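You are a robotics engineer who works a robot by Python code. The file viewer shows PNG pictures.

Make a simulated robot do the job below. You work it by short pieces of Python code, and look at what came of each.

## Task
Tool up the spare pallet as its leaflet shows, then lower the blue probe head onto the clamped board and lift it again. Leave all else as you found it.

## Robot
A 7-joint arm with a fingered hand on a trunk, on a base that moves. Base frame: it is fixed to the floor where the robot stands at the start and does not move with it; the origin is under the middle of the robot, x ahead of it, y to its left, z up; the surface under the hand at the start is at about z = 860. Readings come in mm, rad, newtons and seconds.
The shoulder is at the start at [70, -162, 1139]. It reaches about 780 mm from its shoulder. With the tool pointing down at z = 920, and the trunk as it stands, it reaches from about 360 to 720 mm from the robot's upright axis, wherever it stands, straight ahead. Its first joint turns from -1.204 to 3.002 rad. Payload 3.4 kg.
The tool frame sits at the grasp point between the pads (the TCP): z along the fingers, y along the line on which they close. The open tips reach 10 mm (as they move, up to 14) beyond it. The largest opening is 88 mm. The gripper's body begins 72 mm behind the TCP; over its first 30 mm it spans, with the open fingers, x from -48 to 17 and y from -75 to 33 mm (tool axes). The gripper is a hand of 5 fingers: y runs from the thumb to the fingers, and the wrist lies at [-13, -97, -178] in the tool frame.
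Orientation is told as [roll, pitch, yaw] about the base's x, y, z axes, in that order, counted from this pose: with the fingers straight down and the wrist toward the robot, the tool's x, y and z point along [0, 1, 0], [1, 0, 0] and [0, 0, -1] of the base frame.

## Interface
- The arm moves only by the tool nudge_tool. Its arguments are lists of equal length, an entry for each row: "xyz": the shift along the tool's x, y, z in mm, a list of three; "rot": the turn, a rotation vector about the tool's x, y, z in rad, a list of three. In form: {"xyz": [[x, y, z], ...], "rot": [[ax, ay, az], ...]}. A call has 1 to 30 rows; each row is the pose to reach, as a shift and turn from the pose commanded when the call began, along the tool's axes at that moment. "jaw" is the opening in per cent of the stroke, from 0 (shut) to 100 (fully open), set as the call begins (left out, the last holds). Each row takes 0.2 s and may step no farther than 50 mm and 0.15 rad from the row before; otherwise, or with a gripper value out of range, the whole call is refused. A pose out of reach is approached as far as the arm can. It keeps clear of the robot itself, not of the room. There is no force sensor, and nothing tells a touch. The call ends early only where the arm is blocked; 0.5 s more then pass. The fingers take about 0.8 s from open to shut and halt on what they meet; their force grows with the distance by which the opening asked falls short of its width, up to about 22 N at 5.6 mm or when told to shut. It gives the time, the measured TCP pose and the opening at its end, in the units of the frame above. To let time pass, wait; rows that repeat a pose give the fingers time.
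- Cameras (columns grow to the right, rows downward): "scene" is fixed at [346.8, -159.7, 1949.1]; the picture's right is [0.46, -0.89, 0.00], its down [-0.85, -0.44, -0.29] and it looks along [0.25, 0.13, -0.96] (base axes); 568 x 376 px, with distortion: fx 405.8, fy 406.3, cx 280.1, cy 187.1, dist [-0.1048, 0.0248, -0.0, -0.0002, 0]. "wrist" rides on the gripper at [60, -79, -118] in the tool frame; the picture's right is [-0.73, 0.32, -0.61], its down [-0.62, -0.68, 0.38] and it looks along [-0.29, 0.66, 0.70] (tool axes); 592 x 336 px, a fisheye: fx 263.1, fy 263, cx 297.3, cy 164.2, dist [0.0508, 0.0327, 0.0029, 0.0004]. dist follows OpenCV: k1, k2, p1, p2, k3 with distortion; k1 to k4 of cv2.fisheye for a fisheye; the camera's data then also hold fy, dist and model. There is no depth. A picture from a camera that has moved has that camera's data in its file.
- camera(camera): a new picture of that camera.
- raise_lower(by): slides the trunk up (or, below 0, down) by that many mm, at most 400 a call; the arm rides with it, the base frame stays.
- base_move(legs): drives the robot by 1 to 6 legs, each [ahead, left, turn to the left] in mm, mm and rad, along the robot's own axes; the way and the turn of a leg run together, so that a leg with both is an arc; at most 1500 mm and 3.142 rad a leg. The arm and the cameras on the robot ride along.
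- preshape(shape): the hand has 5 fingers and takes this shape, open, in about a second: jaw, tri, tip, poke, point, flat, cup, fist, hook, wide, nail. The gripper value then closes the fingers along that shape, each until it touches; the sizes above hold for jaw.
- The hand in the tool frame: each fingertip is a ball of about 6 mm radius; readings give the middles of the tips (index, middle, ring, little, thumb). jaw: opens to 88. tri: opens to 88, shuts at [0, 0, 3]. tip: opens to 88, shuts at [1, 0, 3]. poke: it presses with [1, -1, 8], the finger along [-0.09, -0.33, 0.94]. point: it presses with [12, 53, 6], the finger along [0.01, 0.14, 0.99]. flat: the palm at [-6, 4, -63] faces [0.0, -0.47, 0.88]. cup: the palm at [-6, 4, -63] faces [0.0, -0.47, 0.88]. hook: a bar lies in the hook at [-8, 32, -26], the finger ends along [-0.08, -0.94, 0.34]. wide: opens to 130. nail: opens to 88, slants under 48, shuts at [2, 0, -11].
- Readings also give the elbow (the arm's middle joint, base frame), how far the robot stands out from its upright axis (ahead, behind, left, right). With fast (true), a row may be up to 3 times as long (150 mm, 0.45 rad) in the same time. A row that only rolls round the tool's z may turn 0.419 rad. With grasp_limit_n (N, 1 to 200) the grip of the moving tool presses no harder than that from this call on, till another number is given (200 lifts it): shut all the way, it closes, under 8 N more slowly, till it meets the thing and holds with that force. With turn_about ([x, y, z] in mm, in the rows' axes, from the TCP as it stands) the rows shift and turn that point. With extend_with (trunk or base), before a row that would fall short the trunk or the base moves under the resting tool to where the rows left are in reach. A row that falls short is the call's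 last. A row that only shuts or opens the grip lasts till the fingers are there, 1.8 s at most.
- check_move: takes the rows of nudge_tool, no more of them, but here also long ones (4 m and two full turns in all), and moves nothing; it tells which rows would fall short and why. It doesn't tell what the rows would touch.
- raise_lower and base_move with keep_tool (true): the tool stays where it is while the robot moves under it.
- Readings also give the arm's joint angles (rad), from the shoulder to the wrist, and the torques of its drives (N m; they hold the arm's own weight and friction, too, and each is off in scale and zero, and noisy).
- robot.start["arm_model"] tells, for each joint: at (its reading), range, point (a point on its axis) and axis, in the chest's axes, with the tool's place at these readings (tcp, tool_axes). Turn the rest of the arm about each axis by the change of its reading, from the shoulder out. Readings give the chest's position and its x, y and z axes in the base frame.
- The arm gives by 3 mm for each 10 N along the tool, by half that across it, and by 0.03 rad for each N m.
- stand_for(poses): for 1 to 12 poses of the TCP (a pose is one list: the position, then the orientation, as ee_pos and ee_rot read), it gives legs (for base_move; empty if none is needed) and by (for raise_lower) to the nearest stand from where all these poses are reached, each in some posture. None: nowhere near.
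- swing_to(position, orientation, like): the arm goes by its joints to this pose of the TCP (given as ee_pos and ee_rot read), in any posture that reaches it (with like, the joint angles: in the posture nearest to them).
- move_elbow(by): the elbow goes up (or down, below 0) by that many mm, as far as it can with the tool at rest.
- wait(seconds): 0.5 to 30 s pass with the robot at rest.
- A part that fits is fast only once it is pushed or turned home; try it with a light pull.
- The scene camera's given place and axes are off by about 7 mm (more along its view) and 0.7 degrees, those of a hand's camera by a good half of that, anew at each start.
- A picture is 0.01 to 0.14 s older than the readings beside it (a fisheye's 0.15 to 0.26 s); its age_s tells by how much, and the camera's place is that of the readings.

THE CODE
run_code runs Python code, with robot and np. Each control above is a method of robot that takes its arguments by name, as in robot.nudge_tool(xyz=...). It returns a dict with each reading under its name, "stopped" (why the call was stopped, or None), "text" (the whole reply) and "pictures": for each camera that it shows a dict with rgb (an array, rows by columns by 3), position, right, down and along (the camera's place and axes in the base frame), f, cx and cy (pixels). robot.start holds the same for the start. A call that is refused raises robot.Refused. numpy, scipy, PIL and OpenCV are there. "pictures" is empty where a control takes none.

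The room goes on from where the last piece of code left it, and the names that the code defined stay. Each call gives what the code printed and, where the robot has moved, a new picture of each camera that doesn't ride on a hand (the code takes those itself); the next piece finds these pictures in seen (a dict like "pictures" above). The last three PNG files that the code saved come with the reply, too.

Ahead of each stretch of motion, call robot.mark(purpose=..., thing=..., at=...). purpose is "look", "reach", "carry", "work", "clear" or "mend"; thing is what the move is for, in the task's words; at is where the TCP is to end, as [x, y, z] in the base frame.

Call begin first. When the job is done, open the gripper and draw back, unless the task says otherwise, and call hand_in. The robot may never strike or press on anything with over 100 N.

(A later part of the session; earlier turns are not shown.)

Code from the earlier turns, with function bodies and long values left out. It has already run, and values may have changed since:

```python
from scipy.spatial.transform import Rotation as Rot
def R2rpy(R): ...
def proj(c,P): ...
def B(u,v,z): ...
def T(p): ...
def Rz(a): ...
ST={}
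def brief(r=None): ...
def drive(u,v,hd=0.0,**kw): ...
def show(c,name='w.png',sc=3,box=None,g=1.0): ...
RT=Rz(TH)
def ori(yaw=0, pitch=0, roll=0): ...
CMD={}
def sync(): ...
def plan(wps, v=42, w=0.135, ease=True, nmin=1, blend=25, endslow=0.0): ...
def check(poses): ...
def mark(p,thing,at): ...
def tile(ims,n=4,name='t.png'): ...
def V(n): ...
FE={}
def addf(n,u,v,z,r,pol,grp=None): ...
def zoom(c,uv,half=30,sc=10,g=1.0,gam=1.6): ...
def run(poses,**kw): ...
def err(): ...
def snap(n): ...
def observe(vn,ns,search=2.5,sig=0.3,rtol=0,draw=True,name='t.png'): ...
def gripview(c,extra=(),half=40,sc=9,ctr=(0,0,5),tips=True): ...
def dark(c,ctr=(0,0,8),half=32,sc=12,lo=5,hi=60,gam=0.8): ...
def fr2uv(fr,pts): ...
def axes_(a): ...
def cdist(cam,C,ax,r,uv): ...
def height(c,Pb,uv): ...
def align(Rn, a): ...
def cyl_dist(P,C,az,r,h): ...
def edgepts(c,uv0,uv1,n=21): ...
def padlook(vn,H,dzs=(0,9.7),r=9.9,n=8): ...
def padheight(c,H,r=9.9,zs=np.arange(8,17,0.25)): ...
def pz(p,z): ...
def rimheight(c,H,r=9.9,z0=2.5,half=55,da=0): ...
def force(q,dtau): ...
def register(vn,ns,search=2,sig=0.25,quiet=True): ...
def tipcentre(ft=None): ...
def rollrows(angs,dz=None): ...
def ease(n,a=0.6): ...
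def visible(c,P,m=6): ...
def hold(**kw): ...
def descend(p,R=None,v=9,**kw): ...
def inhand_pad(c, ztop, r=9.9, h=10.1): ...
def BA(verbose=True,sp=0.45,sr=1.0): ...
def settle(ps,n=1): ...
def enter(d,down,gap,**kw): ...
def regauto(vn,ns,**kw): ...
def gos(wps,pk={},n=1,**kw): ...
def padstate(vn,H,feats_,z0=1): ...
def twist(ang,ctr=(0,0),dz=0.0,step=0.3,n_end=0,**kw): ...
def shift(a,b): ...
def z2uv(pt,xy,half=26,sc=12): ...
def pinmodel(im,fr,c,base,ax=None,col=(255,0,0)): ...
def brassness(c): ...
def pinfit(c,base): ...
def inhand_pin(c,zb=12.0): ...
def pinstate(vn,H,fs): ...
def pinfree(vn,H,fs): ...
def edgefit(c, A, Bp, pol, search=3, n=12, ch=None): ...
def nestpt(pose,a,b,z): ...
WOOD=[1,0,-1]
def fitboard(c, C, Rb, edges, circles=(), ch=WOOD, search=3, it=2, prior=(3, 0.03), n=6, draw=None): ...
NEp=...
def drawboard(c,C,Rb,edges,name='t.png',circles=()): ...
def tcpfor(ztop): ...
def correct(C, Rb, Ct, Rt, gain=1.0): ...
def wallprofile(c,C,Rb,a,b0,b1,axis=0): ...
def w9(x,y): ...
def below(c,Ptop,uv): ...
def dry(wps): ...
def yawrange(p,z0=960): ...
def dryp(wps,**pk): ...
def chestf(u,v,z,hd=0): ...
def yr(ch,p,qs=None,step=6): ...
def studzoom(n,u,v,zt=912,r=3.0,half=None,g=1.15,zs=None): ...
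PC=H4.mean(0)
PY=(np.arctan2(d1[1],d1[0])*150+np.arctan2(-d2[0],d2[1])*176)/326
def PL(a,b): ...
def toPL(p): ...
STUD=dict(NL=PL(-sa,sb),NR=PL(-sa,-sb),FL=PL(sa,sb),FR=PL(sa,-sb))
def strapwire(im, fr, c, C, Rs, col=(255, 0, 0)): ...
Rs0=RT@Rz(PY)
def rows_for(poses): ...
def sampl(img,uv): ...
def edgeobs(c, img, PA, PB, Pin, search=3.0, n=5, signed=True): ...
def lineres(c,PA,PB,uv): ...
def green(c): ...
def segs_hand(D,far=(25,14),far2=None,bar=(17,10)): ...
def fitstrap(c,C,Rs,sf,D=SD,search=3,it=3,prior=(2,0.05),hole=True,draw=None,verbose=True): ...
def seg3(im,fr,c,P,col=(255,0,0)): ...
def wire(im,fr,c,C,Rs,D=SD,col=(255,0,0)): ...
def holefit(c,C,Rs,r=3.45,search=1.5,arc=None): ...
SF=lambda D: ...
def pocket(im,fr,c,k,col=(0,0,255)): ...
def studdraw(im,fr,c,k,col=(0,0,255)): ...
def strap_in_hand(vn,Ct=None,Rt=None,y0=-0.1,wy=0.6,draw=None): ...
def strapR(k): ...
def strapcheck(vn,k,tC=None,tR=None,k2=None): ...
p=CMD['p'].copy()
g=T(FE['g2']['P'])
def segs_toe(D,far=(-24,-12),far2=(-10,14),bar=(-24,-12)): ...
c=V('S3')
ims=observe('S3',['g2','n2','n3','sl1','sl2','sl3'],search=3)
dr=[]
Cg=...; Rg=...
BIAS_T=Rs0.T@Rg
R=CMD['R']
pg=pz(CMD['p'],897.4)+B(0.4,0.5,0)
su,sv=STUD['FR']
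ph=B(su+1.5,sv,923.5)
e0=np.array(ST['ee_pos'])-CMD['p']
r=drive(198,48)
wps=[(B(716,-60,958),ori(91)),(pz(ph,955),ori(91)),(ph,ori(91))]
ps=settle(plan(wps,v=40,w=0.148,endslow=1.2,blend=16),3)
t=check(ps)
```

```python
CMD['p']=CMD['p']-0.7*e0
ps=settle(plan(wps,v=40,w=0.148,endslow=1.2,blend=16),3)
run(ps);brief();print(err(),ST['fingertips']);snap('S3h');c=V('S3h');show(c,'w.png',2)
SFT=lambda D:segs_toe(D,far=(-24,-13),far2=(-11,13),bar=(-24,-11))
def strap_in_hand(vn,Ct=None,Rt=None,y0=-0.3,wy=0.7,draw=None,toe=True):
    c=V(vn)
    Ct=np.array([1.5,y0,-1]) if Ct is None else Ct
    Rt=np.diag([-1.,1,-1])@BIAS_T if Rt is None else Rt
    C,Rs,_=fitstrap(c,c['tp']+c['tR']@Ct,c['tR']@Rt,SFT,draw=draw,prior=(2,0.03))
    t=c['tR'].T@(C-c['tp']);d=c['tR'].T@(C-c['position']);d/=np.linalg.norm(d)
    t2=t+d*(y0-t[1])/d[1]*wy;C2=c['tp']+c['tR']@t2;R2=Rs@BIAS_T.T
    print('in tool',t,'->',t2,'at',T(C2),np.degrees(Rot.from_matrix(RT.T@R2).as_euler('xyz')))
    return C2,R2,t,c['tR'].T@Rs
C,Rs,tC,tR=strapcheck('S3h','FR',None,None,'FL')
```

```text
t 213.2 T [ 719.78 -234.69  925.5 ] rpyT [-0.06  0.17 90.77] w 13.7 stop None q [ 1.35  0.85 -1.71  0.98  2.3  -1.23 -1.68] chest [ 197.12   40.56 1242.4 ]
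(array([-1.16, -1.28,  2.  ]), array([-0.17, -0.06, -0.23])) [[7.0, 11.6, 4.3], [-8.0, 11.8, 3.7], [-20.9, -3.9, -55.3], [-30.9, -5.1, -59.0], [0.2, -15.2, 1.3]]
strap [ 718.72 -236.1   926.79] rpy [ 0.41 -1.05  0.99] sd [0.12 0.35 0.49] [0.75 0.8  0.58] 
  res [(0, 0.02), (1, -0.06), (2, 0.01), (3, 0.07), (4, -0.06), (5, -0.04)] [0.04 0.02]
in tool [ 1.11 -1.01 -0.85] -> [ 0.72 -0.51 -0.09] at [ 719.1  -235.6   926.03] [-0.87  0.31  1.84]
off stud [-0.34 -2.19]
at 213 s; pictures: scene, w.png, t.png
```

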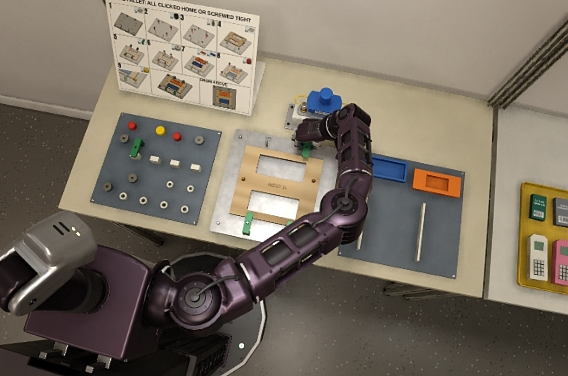

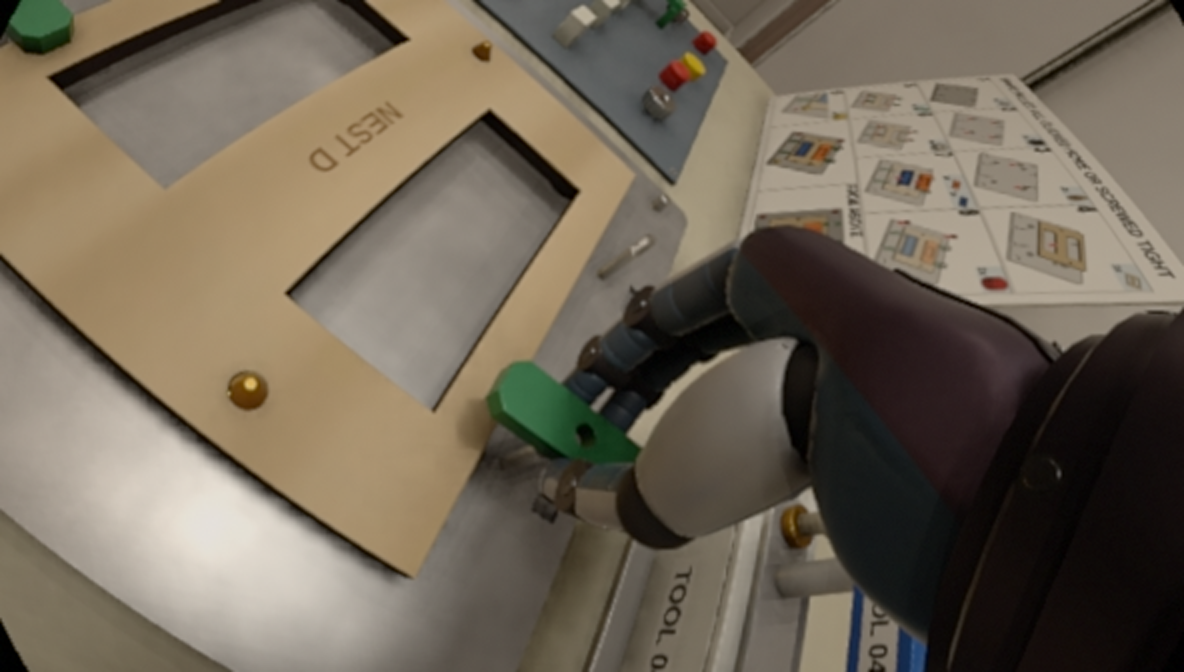

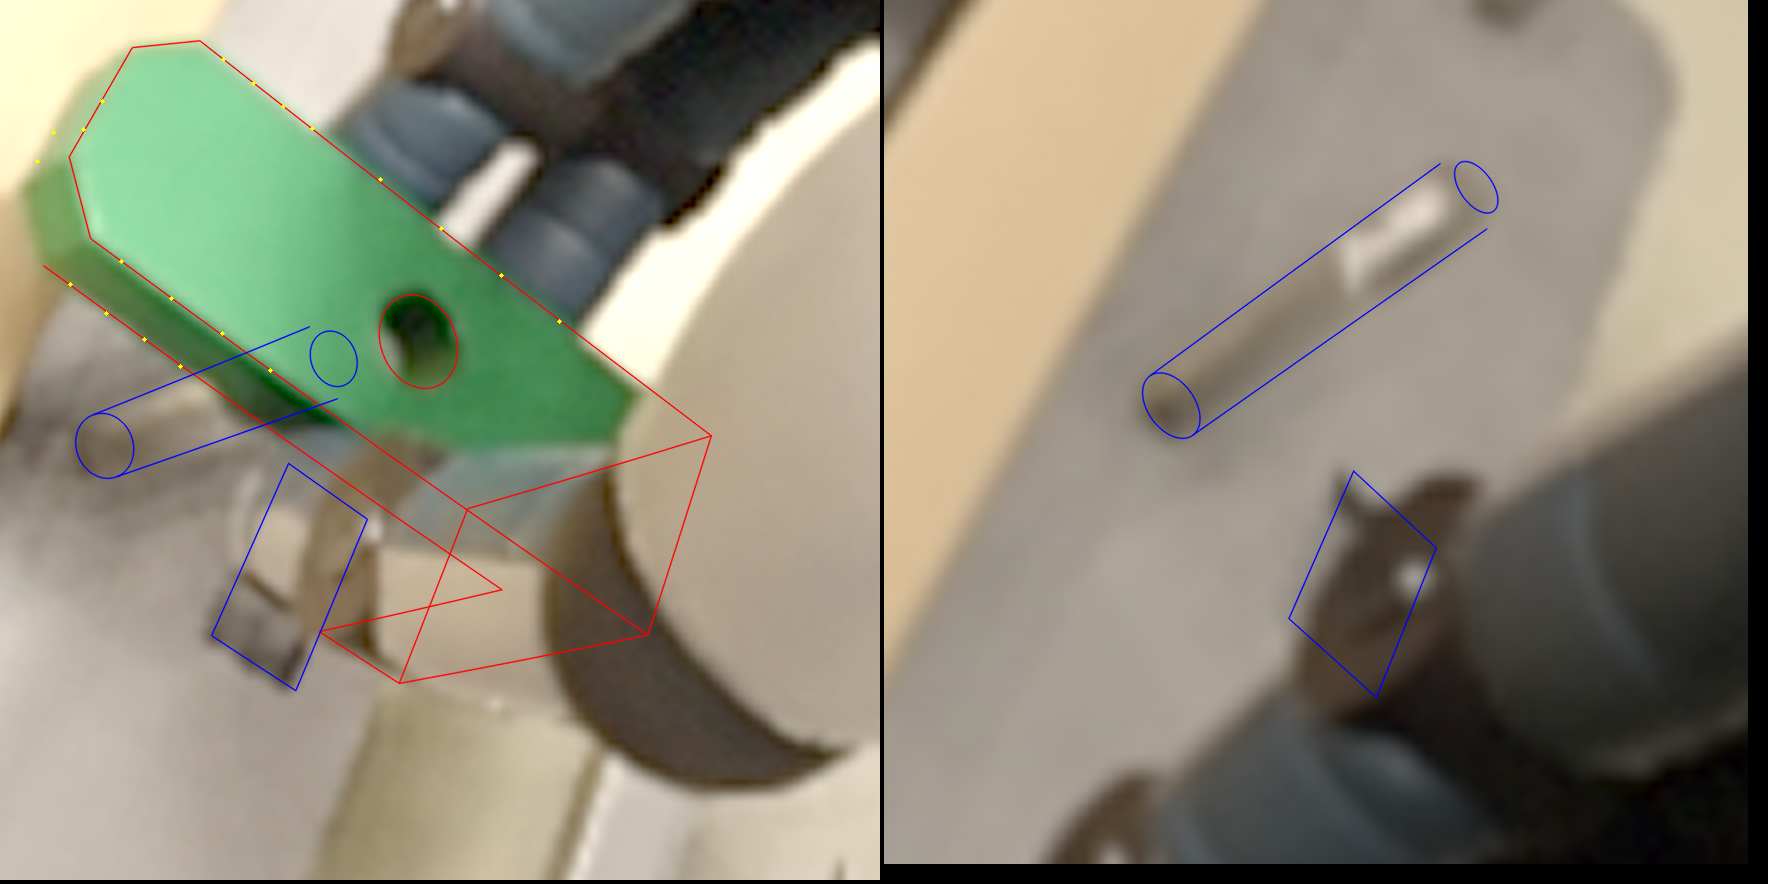

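```python
print(NEp,WOOD)
ZN=897.9
for n,k in(('hR','pR'),('hL','pL')):
    t=T(FE[k]['P']);addf(n,t[0],t[1],ZN,5.0,1)
ims=observe('S3h',['hR','hL'],search=2.5,rtol=0.6)
c=V('S3h')
NE3=[((80.4,-60),(80.4,60),-1),((76,65),(28,65),1),((24.5,-60),(24.5,60),1),((28,-65),(76,-65),-1),((-40,-110),(96,-110),1),((100,-105),(100,-70),1),((100,-30),(100,105),1),((-24.5,-60),(-24.5,60),-1),((-76,-65),(-28,-65),-1)]
NE3=[((80.4,-60),(80.4,60),-1),((76,65),(28,65),-1),((24.5,-60),(24.5,60),1),((28,-65),(76,-65),-1),((-40,-110),(96,-110),1),((100,-105),(100,-70),1),((100,-30),(100,105),1),((-24.5,-60),(-24.5,60),-1),((-76,-65),(-28,-65),-1)]
Cn,Rn=fitboard(c,B(*PC,ZN),RT@Rz(PY),NE3,prior=(0.5,0.003));drawboard(c,Cn,Rn,NE3);tile(ims,2,'w.png')
```

```text
[((24.7, 0), (24.7, 62), 1), ((-24.7, 62), (-24.7, 18), 1), ((80.4, 62), (80.4, 12), 1), ((-80.4, 25), (-80.4, 62), 1), ((28, 65), (77, 65), 1), ((-77, 65), (-28, 65), 1), ((-28, -65), (-42, -65), 1), ((-24.7, -35), (-24.7, -62), 1)] [1, 0, -1]
S3h hR d [-0.21 -0.1 ] r 5.3 s 1.88
S3h hL d [-0.54 -0.47] r 5.13 s 1.87
board [ 601.97 -181.27  897.24] rpy [-0.37 -0.04  0.96] rms 0.33 med 0.15 54
at 213 s; pictures: t.png, w.png
```

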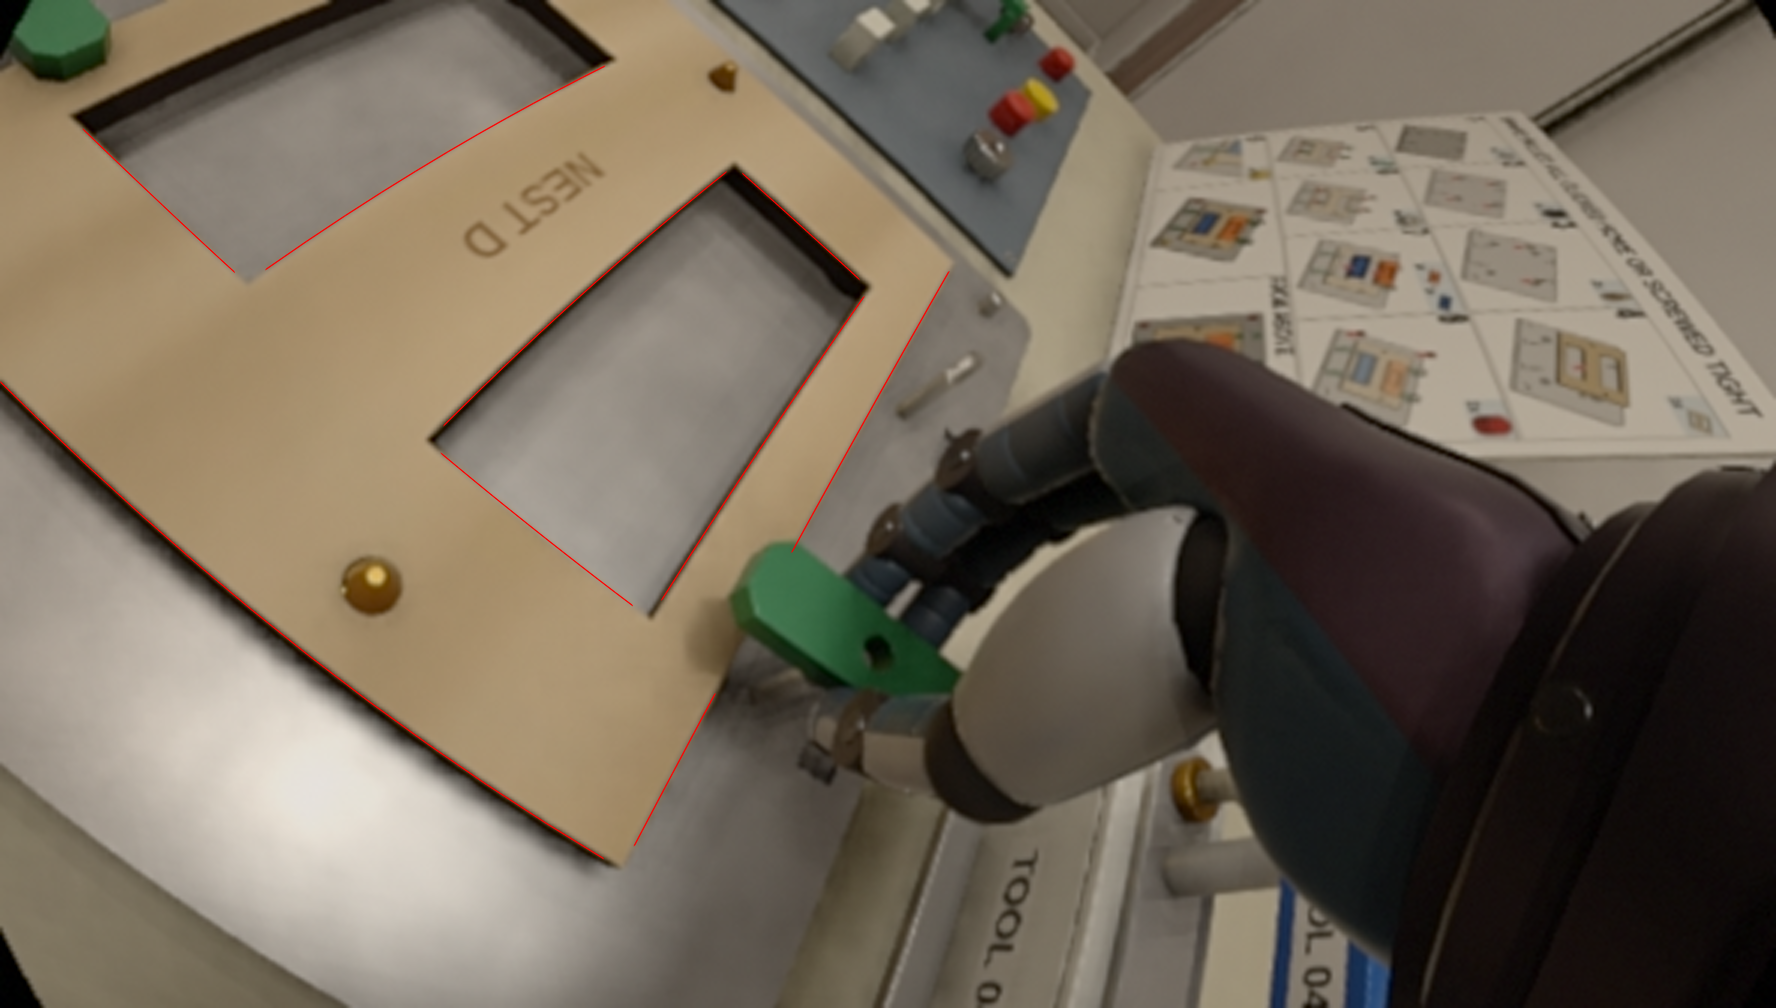

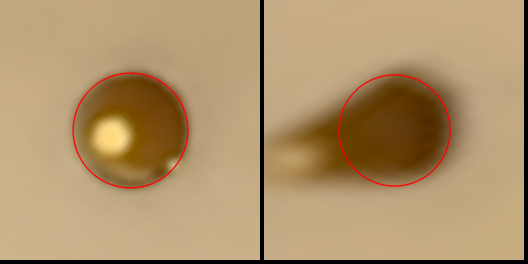

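```python
tg=C+B(0.1,1.7,0)
p,R=correct(C,Rs,tg,strapR('FR'),0.7);print(T(p-CMD['p']),np.degrees(R2rpy(RT.T@R)))
mark('carry','green strap',pz(p,902))
ps=[(p-[0,0,dz],R) for dz in(1,3,5.5,8.5)]
run(settle(ps,2));brief();print(err());snap('S3j')
C,Rs,tC,tR=strapcheck('S3j','FR',tC,tR,'FL');ims=observe('S3j',['hR'],search=2.5,rtol=0.6)
```

```text
[0.13 1.71 0.03] [-0.21 -0.61 90.38]
t 214.6 T [ 720.96 -231.07  917.  ] rpyT [-0.29 -0.46 90.25] w 13.0 stop None q [ 1.33  0.84 -1.7   0.96  2.31 -1.22 -1.7 ] chest [ 197.12   40.56 1242.4 ]
(array([-0.11,  0.63,  1.97]), array([-0.15, -0.08, -0.13]))
strap [ 719.75 -233.28  917.92] rpy [-0.12  0.86  1.14] sd [0.12 0.35 0.48] [0.71 0.74 0.56] 
  res [(0, 0.01), (1, -0.06), (2, 0.05), (3, 0.09), (4, -0.11), (5, -0.06)] [ 0.06 -0.01]
in tool [ 1.34 -1.22 -1.26] -> [ 0.83 -0.58 -0.28] at [ 720.26 -232.62  916.94] [-1.37  2.23  1.97]
off stud [0.82 0.79]
S3j hR d [-0.66  1.06] r 5.38 s 1.93
at 215 s; pictures: scene, t.png
```

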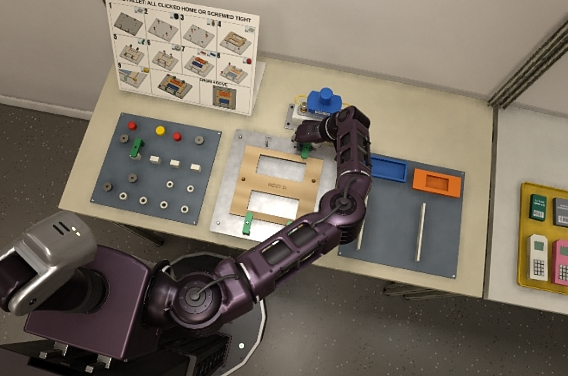

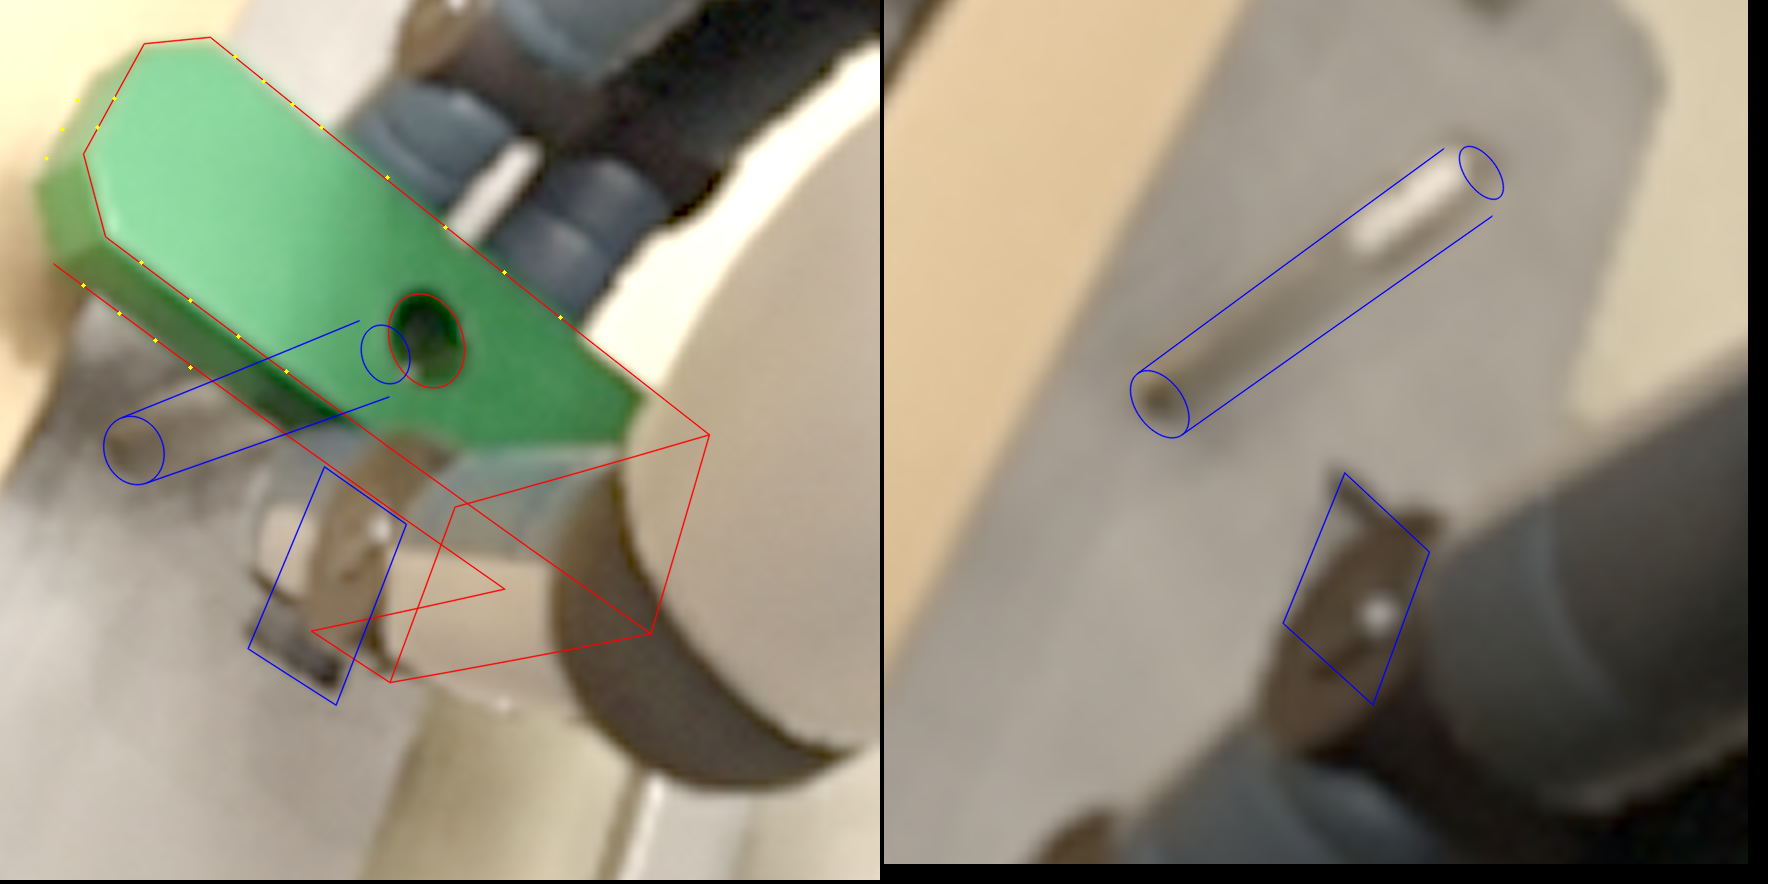

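```python
p,R=correct(C,Rs,C+B(-1.1,0.1,0),strapR('FR'),0.55);print(T(p-CMD['p']),np.degrees(R2rpy(RT.T@R)))
ps=[(pz(p,z),R) for z in(914,911.5,908.5,905.5,902.5,900.3)]
run(settle(ps,2));brief();print(err());snap('S3k')
C,Rs,tC,tR=strapcheck('S3k','FR',tC,tR,'FL');ims=observe('S3k',['hR'],search=2.5,rtol=0.6)
```

```text
[-1.05  0.12  0.03] [-1.42 -1.39 89.83]
t 216.3 T [ 721.89 -233.39  903.  ] rpyT [-1.66 -1.43 89.68] w 13.1 stop None q [ 1.28  0.84 -1.67  0.95  2.32 -1.19 -1.74] chest [ 196.78   40.86 1242.4 ]
(array([ 1.87, -1.81,  2.7 ]), array([ 0.04, -0.25, -0.16]))
strap [ 720.6  -233.86  904.14] rpy [ 0.71 -1.34  1.62] sd [0.13 0.39 0.5 ] [0.75 0.79 0.62] 
  res [(0, 0.05), (1, -0.02), (2, -0.01), (3, -0.07), (4, 0.0), (5, 0.05)] [-0.06  0.09]
in tool [ 0.71 -0.38 -1.11] -> [ 0.67 -0.32 -1.03] at [ 720.64 -233.8   904.06] [-0.57  0.02  2.48]
off stud [ 1.2  -0.39]
S3k hR d [ 0.91 -0.1 ] r 5.34 s 1.91
at 216 s; pictures: scene, t.png
```

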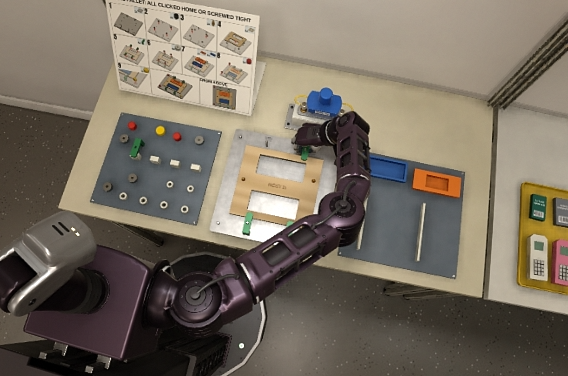

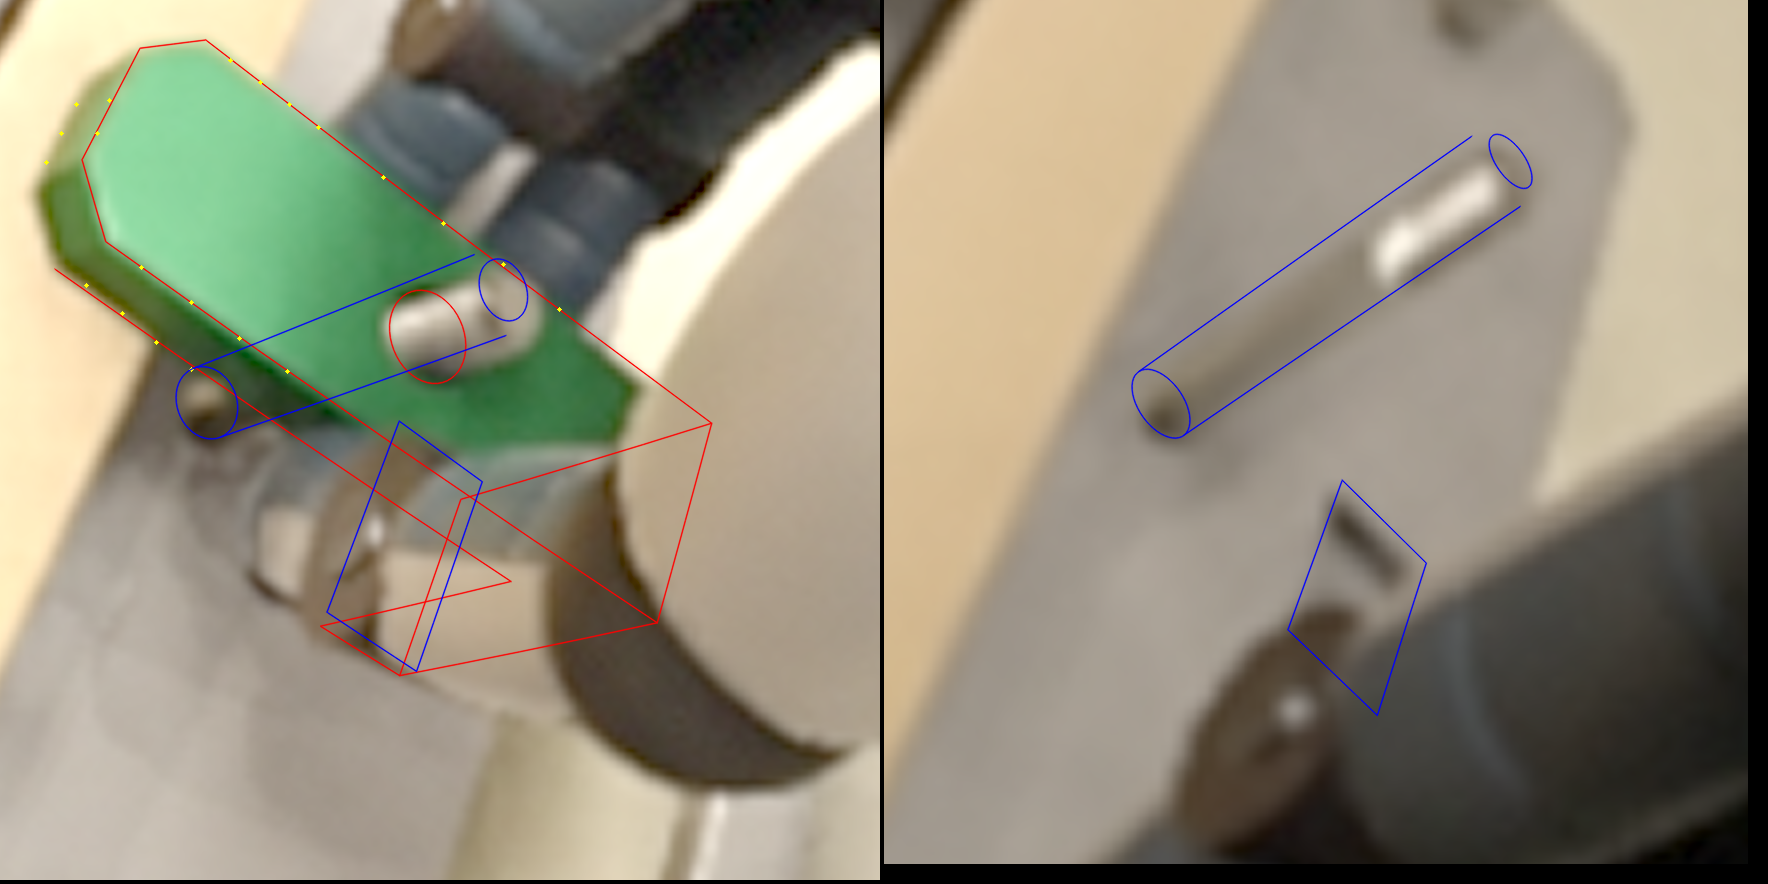

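```python
p=CMD['p'].copy();R=CMD['R']
g=T(FE['g1']['P']);ph=B(g[0]+2.2,g[1]+0.8,916)
mark('clear','green strap',pz(p,930))
run([(pz(p,902),R),(pz(p,903),R)],jaw=40,grasp_limit_n=20)
mark('reach','green strap',ph)
wps=[(pz(p,932),R),(B(700,-140,945),ori(91)),(B(632,215,938),ori(91)),(ph,ori(91))]
ps=settle(plan(wps,v=44,w=0.148,endslow=0.8,blend=18),2);t=check(ps);print(len(ps),t[:300])
if 'short' not in t:
    run(ps);brief();print(err(),ST['fingertips']);snap('S4');c=V('S4');show(c,'w.png',2)
    dr=[];Cg,Rg,_=fitstrap(c,FE['g1']['P']+B(1,1.5,-1.2),Rs0@BIAS_T,lambda D:segs_toe(D,far2=(-10,24),bar=(-24,0)),draw=dr,prior=(2,0.02));print(c['tR'].T@(Cg-c['tp']),T(c['tp']))
    tile([dr[0][0]],1)
```

```text
16 every row is in reach
fingertips at the last pose, as now bent (base frame): [[532.0, 410.0, 913.0], [546.0, 414.0, 913.0], [567.0, 390.0, 970.0], [577.0, 392.0, 974.0], [552.0, 365.0, 914.0]]
t 220.5 T [627.56 235.6  916.3 ] rpyT [ 0.    0.17 90.94] w 35.3 stop None q [ 1.51 -0.03 -2.03  1.37  1.84 -0.49 -0.36] chest [ 196.18   41.33 1242.2 ]
(array([ 0.31, -0.03,  0.3 ]), array([-0.17, -0.  , -0.06])) [[6.9, 23.1, 4.2], [-8.0, 23.3, 3.3], [-20.7, -6.3, -47.4], [-30.0, -7.3, -51.6], [-0.1, -24.7, 3.7]]
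strap [626.18 236.41 898.03] rpy [ 1.48 -2.21 -0.27] sd [0.11 0.38 0.61] [0.75 0.8  0.53] 
  res [(0, -0.09), (1, -0.03), (2, -0.24), (3, 0.19), (4, 0.08), (5, -0.03)] [0.13 0.09]
[ 1.43  0.67 18.93] [627.6  235.75 916.96]
at 221 s; pictures: scene, w.png, t.png
```

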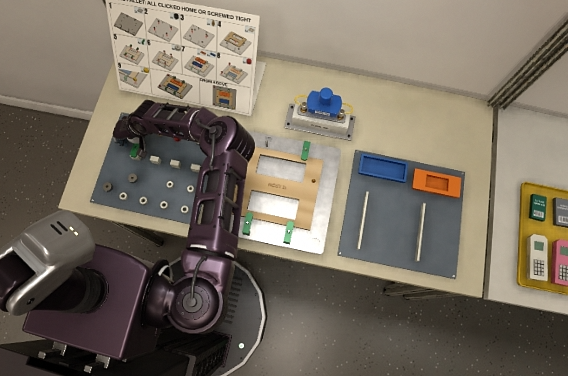

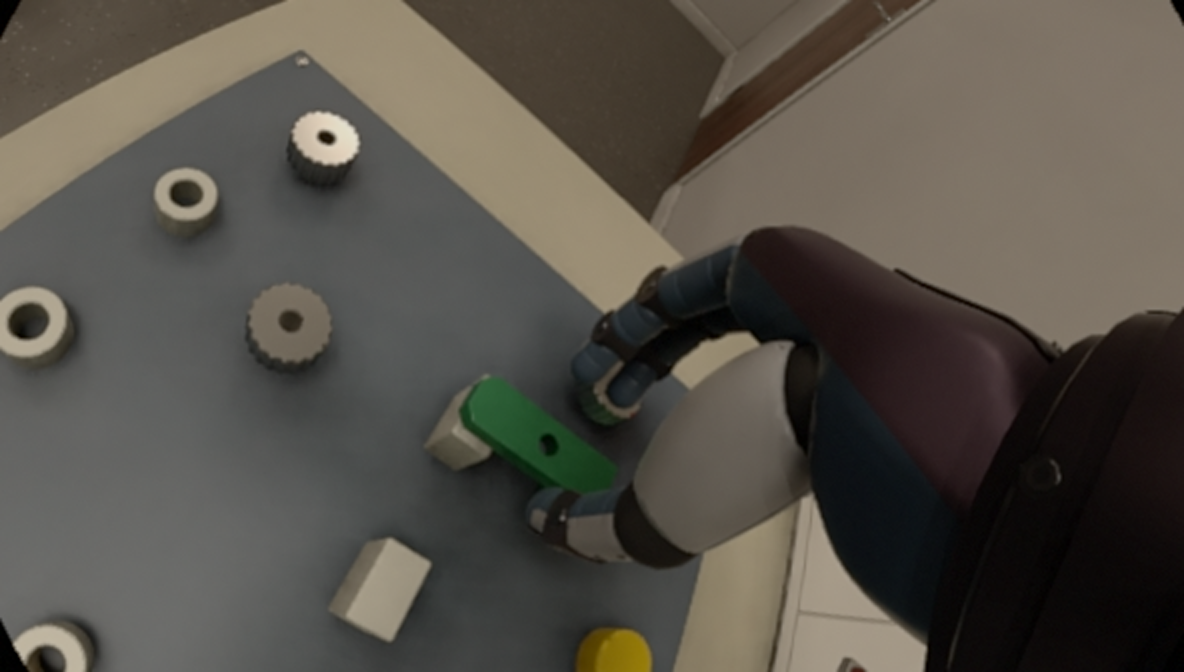

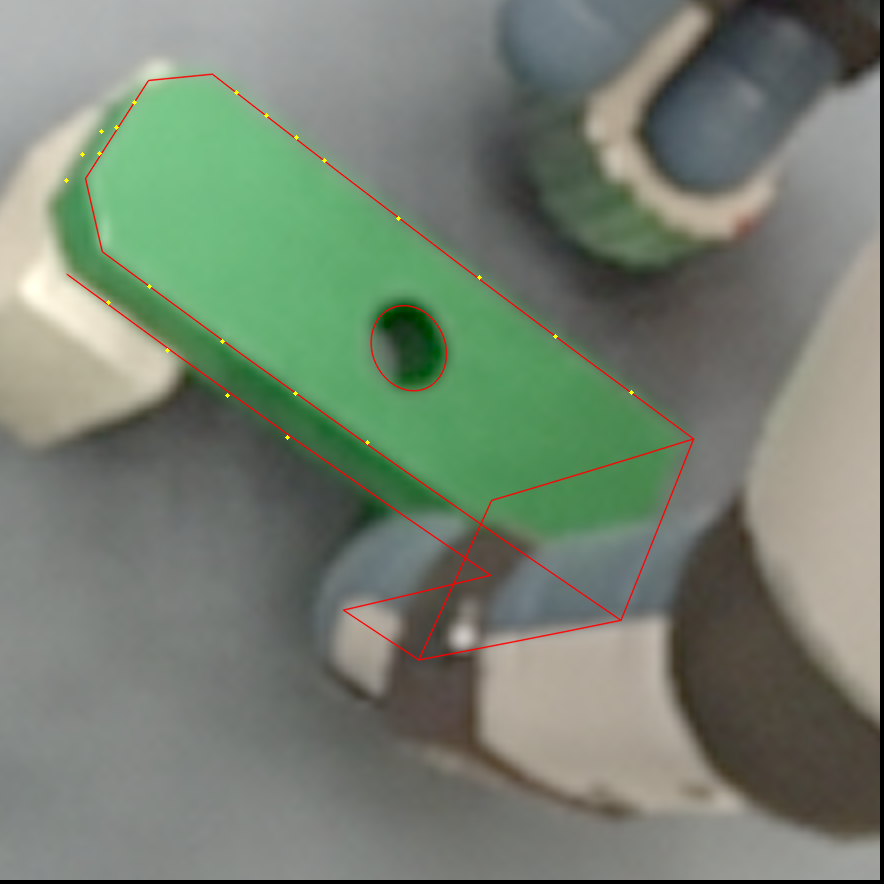

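```python
BIAS_T=Rot.from_euler('xyz',[0.7,-1.3,0.2],degrees=True).as_matrix()
R=CMD['R'];pg=pz(CMD['p'],897.4)+B(0,0.4,0)
mark('reach','green strap',pg)
run(plan([(pg,R)],v=9),jaw=34)
hold(jaw=0,grasp_limit_n=7);brief();print(ST['fingertips'])
su,sv=STUD['FL'];ph=B(su+1.0,sv+0.9,922);Rh_=ori(90.8,-0.4,-0.3)
wps=[(pz(pg,925),R),(B(640,190,955),R),(B(712,-105,955),Rh_),(pz(ph,948),Rh_),(ph,Rh_)]
ps=settle(plan(wps,v=40,w=0.148,endslow=1.2,blend=16),3);t=check(ps);print(len(ps),t[:300])
if 'short' not in t:
    mark('carry','green strap',ph)
    run(ps);brief();print(err(),ST['fingertips']);snap('S4h');show(V('S4h'),'w.png',2)
    C,Rs,tC,tR=strapcheck('S4h','FL');ims=observe('S4h',['hL'],search=2.5,rtol=0.6)
```

```text
t 223.1 T [629.45 235.3  899.  ] rpyT [ 0.    0.17 90.94] w 15.0 stop None q [ 1.45 -0.03 -2.01  1.33  1.8  -0.5  -0.38] chest [ 197.5    42.01 1241.1 ]
[[6.3, 12.1, 3.3], [-7.1, 11.8, 3.3], [-21.2, -6.0, -49.9], [-29.8, -6.3, -54.2], [-0.4, -14.3, 1.9]]
17 every row is in reach
fingertips at the last pose, as now bent (base frame): [[716.0, 77.0, 921.0], [730.0, 80.0, 921.0], [748.0, 67.0, 974.0], [757.0, 68.0, 979.0], [730.0, 53.0, 922.0]]
t 226.7 T [ 718.65 -123.4   924.3 ] rpyT [-0.52 -0.57 90.94] w 15.1 stop None q [ 1.36  0.77 -1.71  1.26  2.19 -1.02 -1.38] chest [ 196.4    39.83 1237.5 ]
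(array([ 0.04, -0.88,  2.3 ]), array([ 0.18, -0.21,  0.14])) [[6.9, 13.3, 3.8], [-7.1, 11.8, 3.3], [-21.2, -4.9, -53.9], [-29.8, -6.4, -58.7], [-0.4, -14.3, 1.9]]
strap [ 716.47 -123.72  924.29] rpy [ 0.51 -0.98 -2.24] sd [0.13 0.39 0.52] [0.76 0.89 0.7 ] 
  res [(0, -0.06), (1, 0.01), (2, -0.24), (3, 0.13), (4, 0.11), (5, -0.04)] [0.05 0.1 ]
in tool [ 1.9  -0.12  0.05] -> [ 2.   -0.25 -0.13] at [ 716.38 -123.85  924.47] [-0.2   0.32 -2.44]
off stud [-1.22 -0.42]
S4h hL d [0.24 0.06] r 5.09 s 1.91
at 227 s; pictures: scene, w.png, t.png
```

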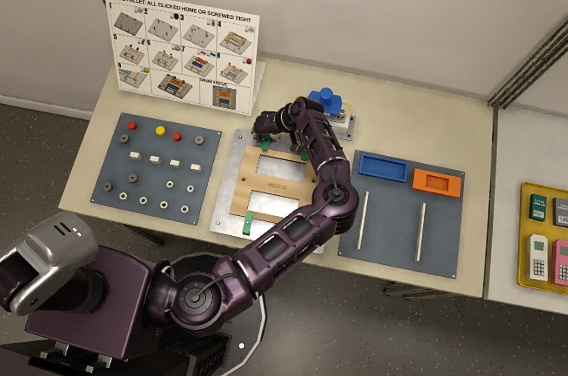

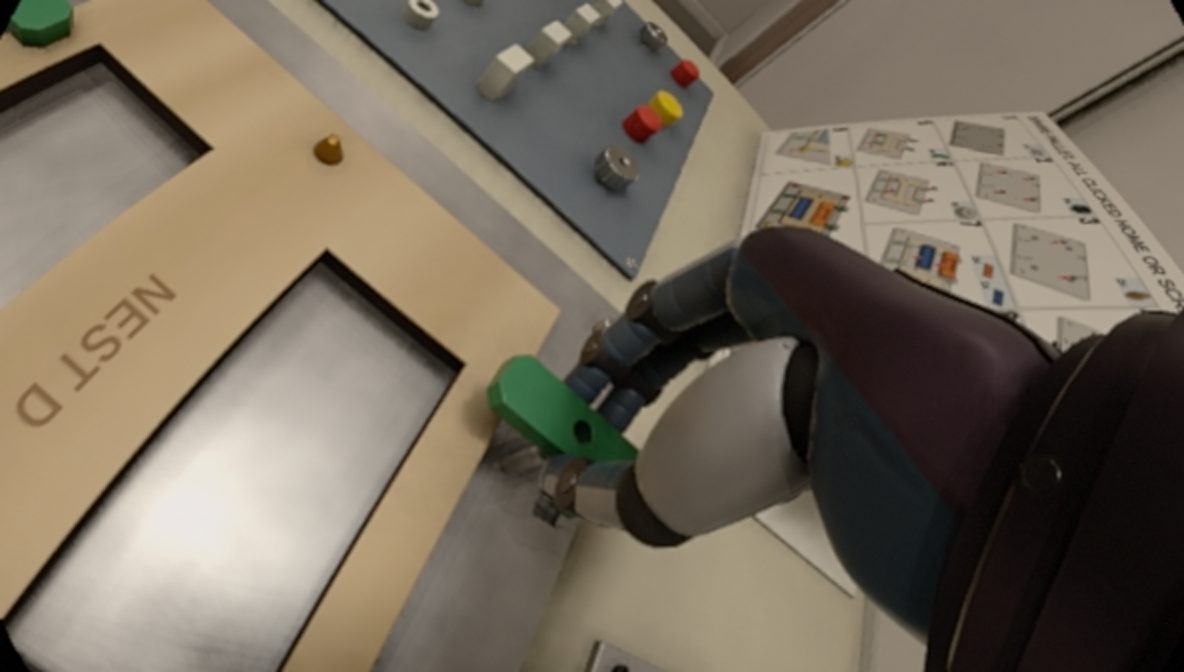

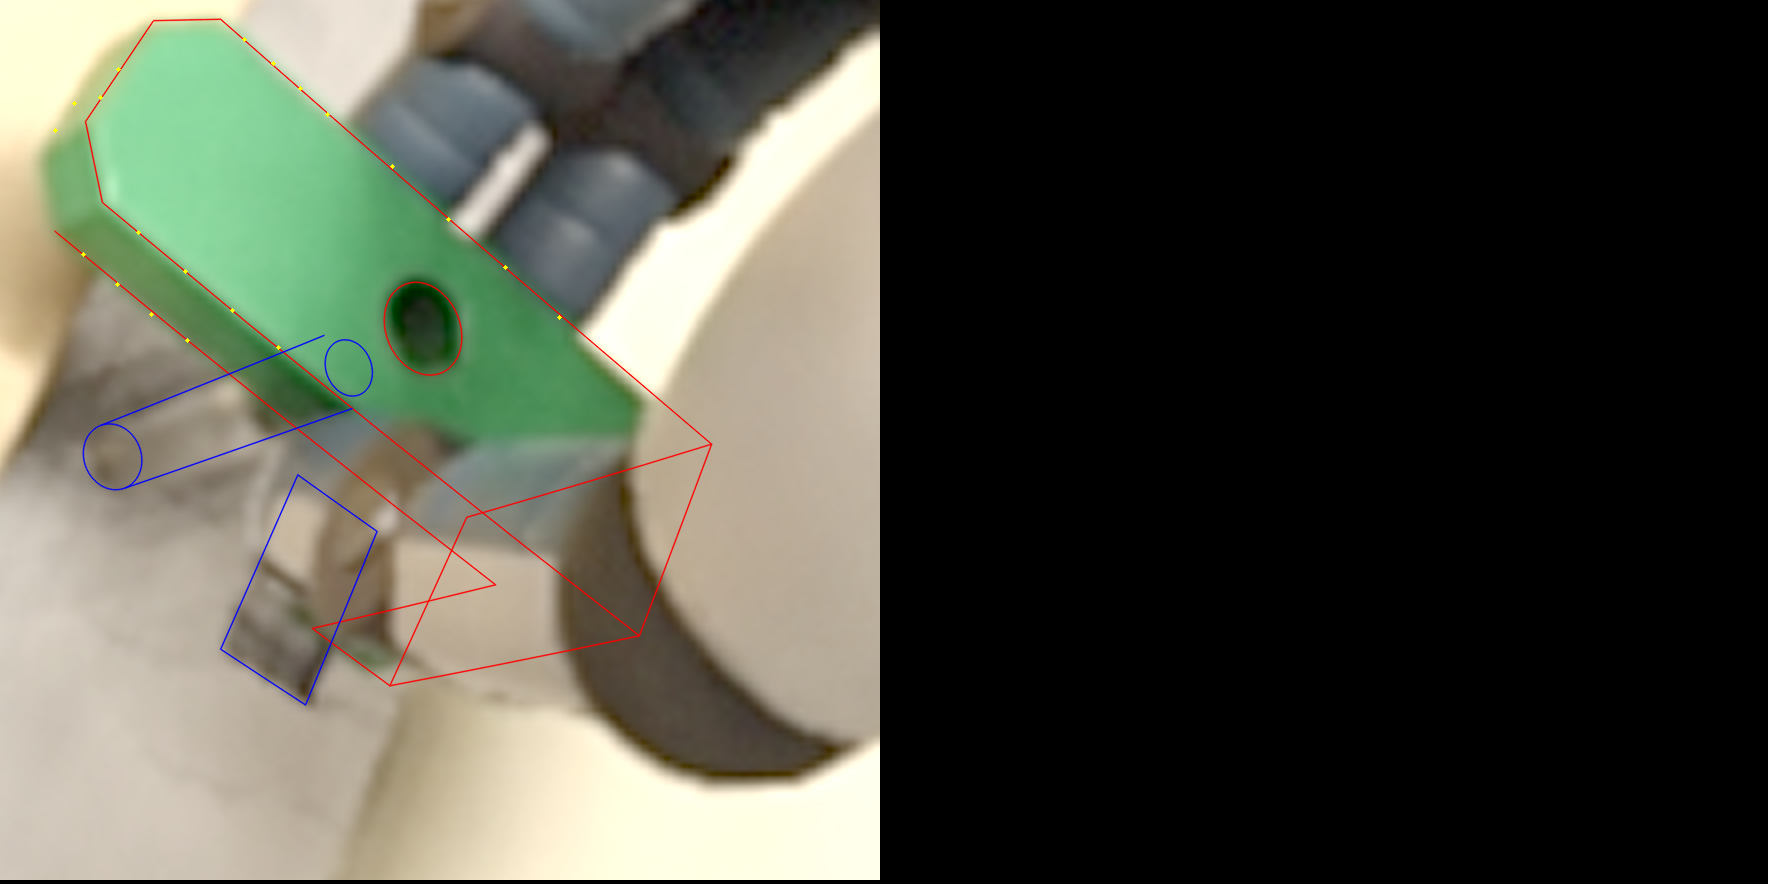

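```python
p,R=correct(C,Rs,C+B(0.8,0.5,0),strapR('FL'),0.9);print(T(p-CMD['p']),np.degrees(R2rpy(RT.T@R)))
mark('carry','green strap',pz(p,901))
ps=[(p-[0,0,dz],R) for dz in(0.5,2,4.5,7.5)]
run(settle(ps,2));brief();print(err());snap('S4j')
C,Rs,tC,tR=strapcheck('S4j','FL',tC,tR);ims=observe('S4j',['hL'],search=2.5,rtol=0.6)
```

```text
[0.74 0.62 0.02] [-0.6  -0.56 93.86]
t 228.0 T [ 719.56 -122.72  917.  ] rpyT [-0.4  -0.46 93.8 ] w 15.1 stop None q [ 1.36  0.74 -1.74  1.21  2.22 -1.04 -1.46] chest [ 196.52   39.9  1237.1 ]
(array([ 0.22, -0.82,  2.48]), array([-0.11,  0.19, -0.06]))
strap [ 717.26 -123.43  918.47] rpy [ 0.35 -2.14  1.16] sd [0.24 0.64 0.79] [0.82 1.37 1.03] 
  res [(0, -0.08), (1, 0.07), (2, -0.99), (3, 0.03), (4, 1.39), (5, 0.0)] [-0.02  0.01]
in tool [ 2.16 -0.58 -0.67] -> [ 2.01 -0.39 -0.37] at [ 717.41 -123.22  918.17] [-0.35 -0.84  0.95]
off stud [-0.2   0.21]
S4j hL d [-0.48  1.49] r 5.27 s 1.95
at 228 s; pictures: scene, t.png
```

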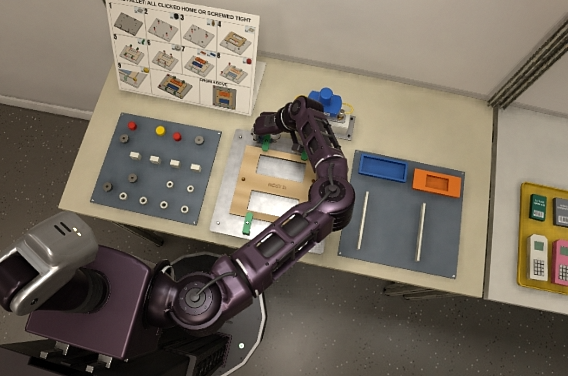

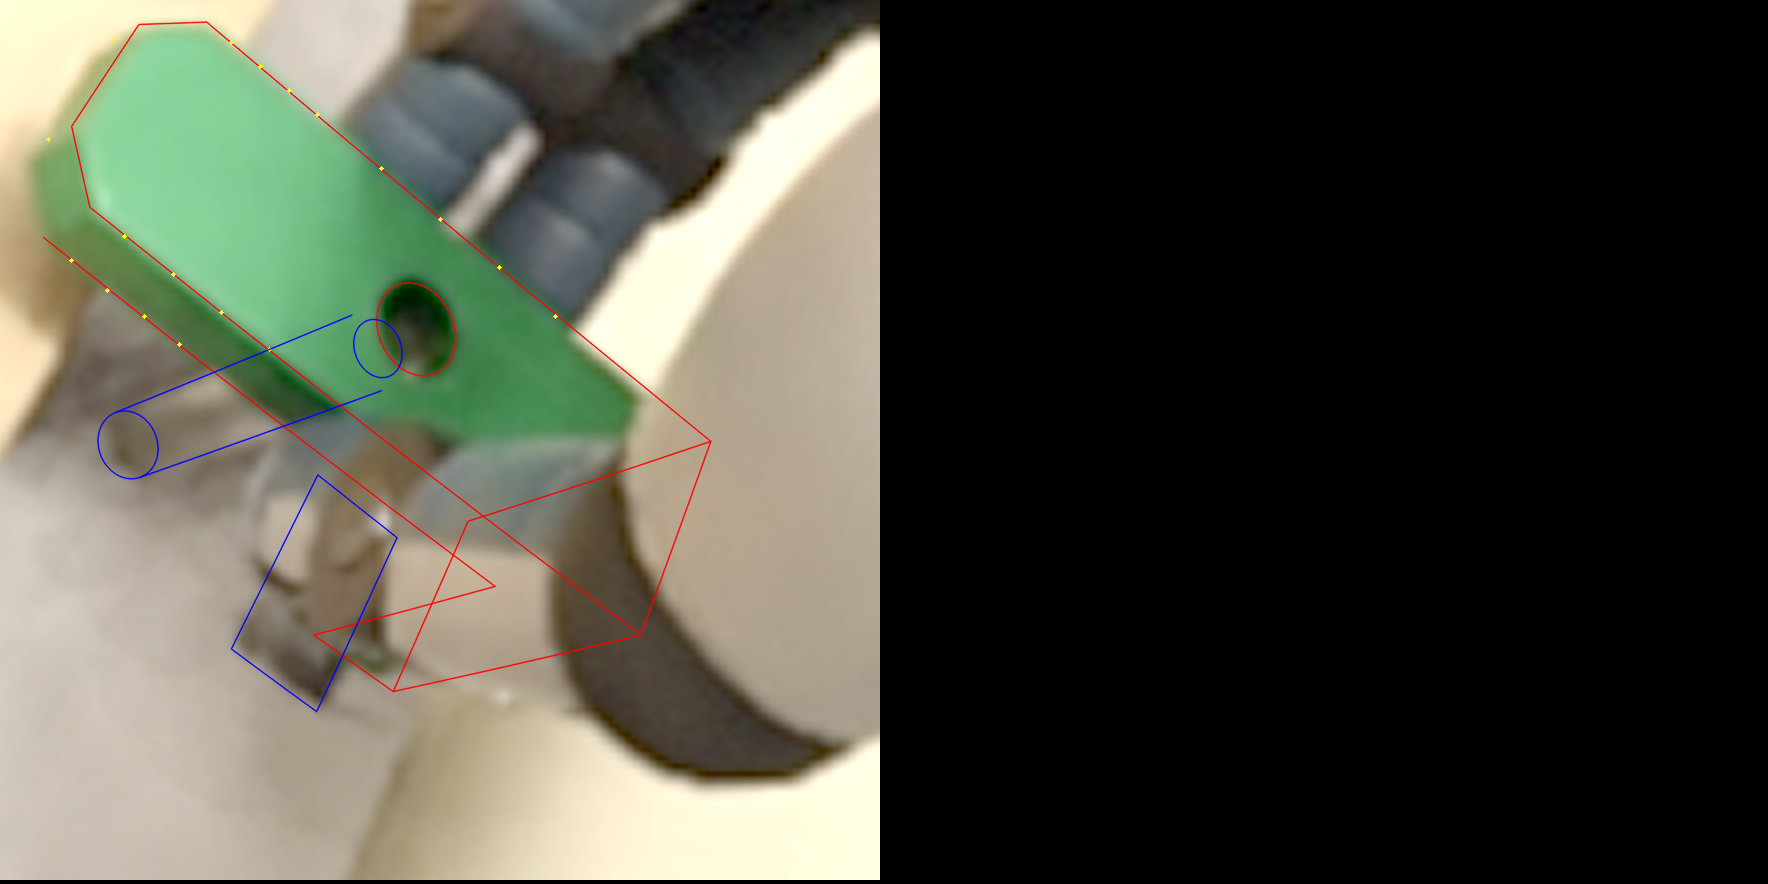

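```python
p=CMD['p']+B(0,0.4,0);R=CMD['R']
ps=[(pz(p,z),R) for z in(912.5,909.5,906.5,903.5,900.5)]
run(settle(ps,2));brief();print(err());snap('S4k')
C,Rs,tC,tR=strapcheck('S4k','FL',tC,tR);ims=observe('S4k',['hL'],search=2.5,rtol=0.6)
```

```text
t 229.5 T [ 720.59 -123.1   903.7 ] rpyT [-0.52 -0.46 93.8 ] w 15.5 stop None q [ 1.33  0.73 -1.72  1.18  2.22 -1.03 -1.48] chest [ 195.87   40.17 1239.  ]
(array([ 1.25, -1.6 ,  3.2 ]), array([-0.11,  0.07, -0.06]))
strap [ 716.49 -125.44  908.7 ] rpy [  2.01 -13.87  -7.36] sd [0.23 0.7  0.86] [0.97 2.29 1.73] 
  res [(0, -0.02), (1, 0.14), (2, -0.81), (3, -0.06), (4, 0.51), (5, 0.08)] [-0.14  0.03]
in tool [ 3.53 -2.23 -4.07] -> [ 2.49 -0.88 -2.04] at [ 717.46 -124.    906.7 ] [  1.34 -12.57  -7.53]
off stud [-0.14 -0.57]
S4k hL d [-0.12  0.87] r 5.35 s 1.94
at 230 s; pictures: scene, t.png
```

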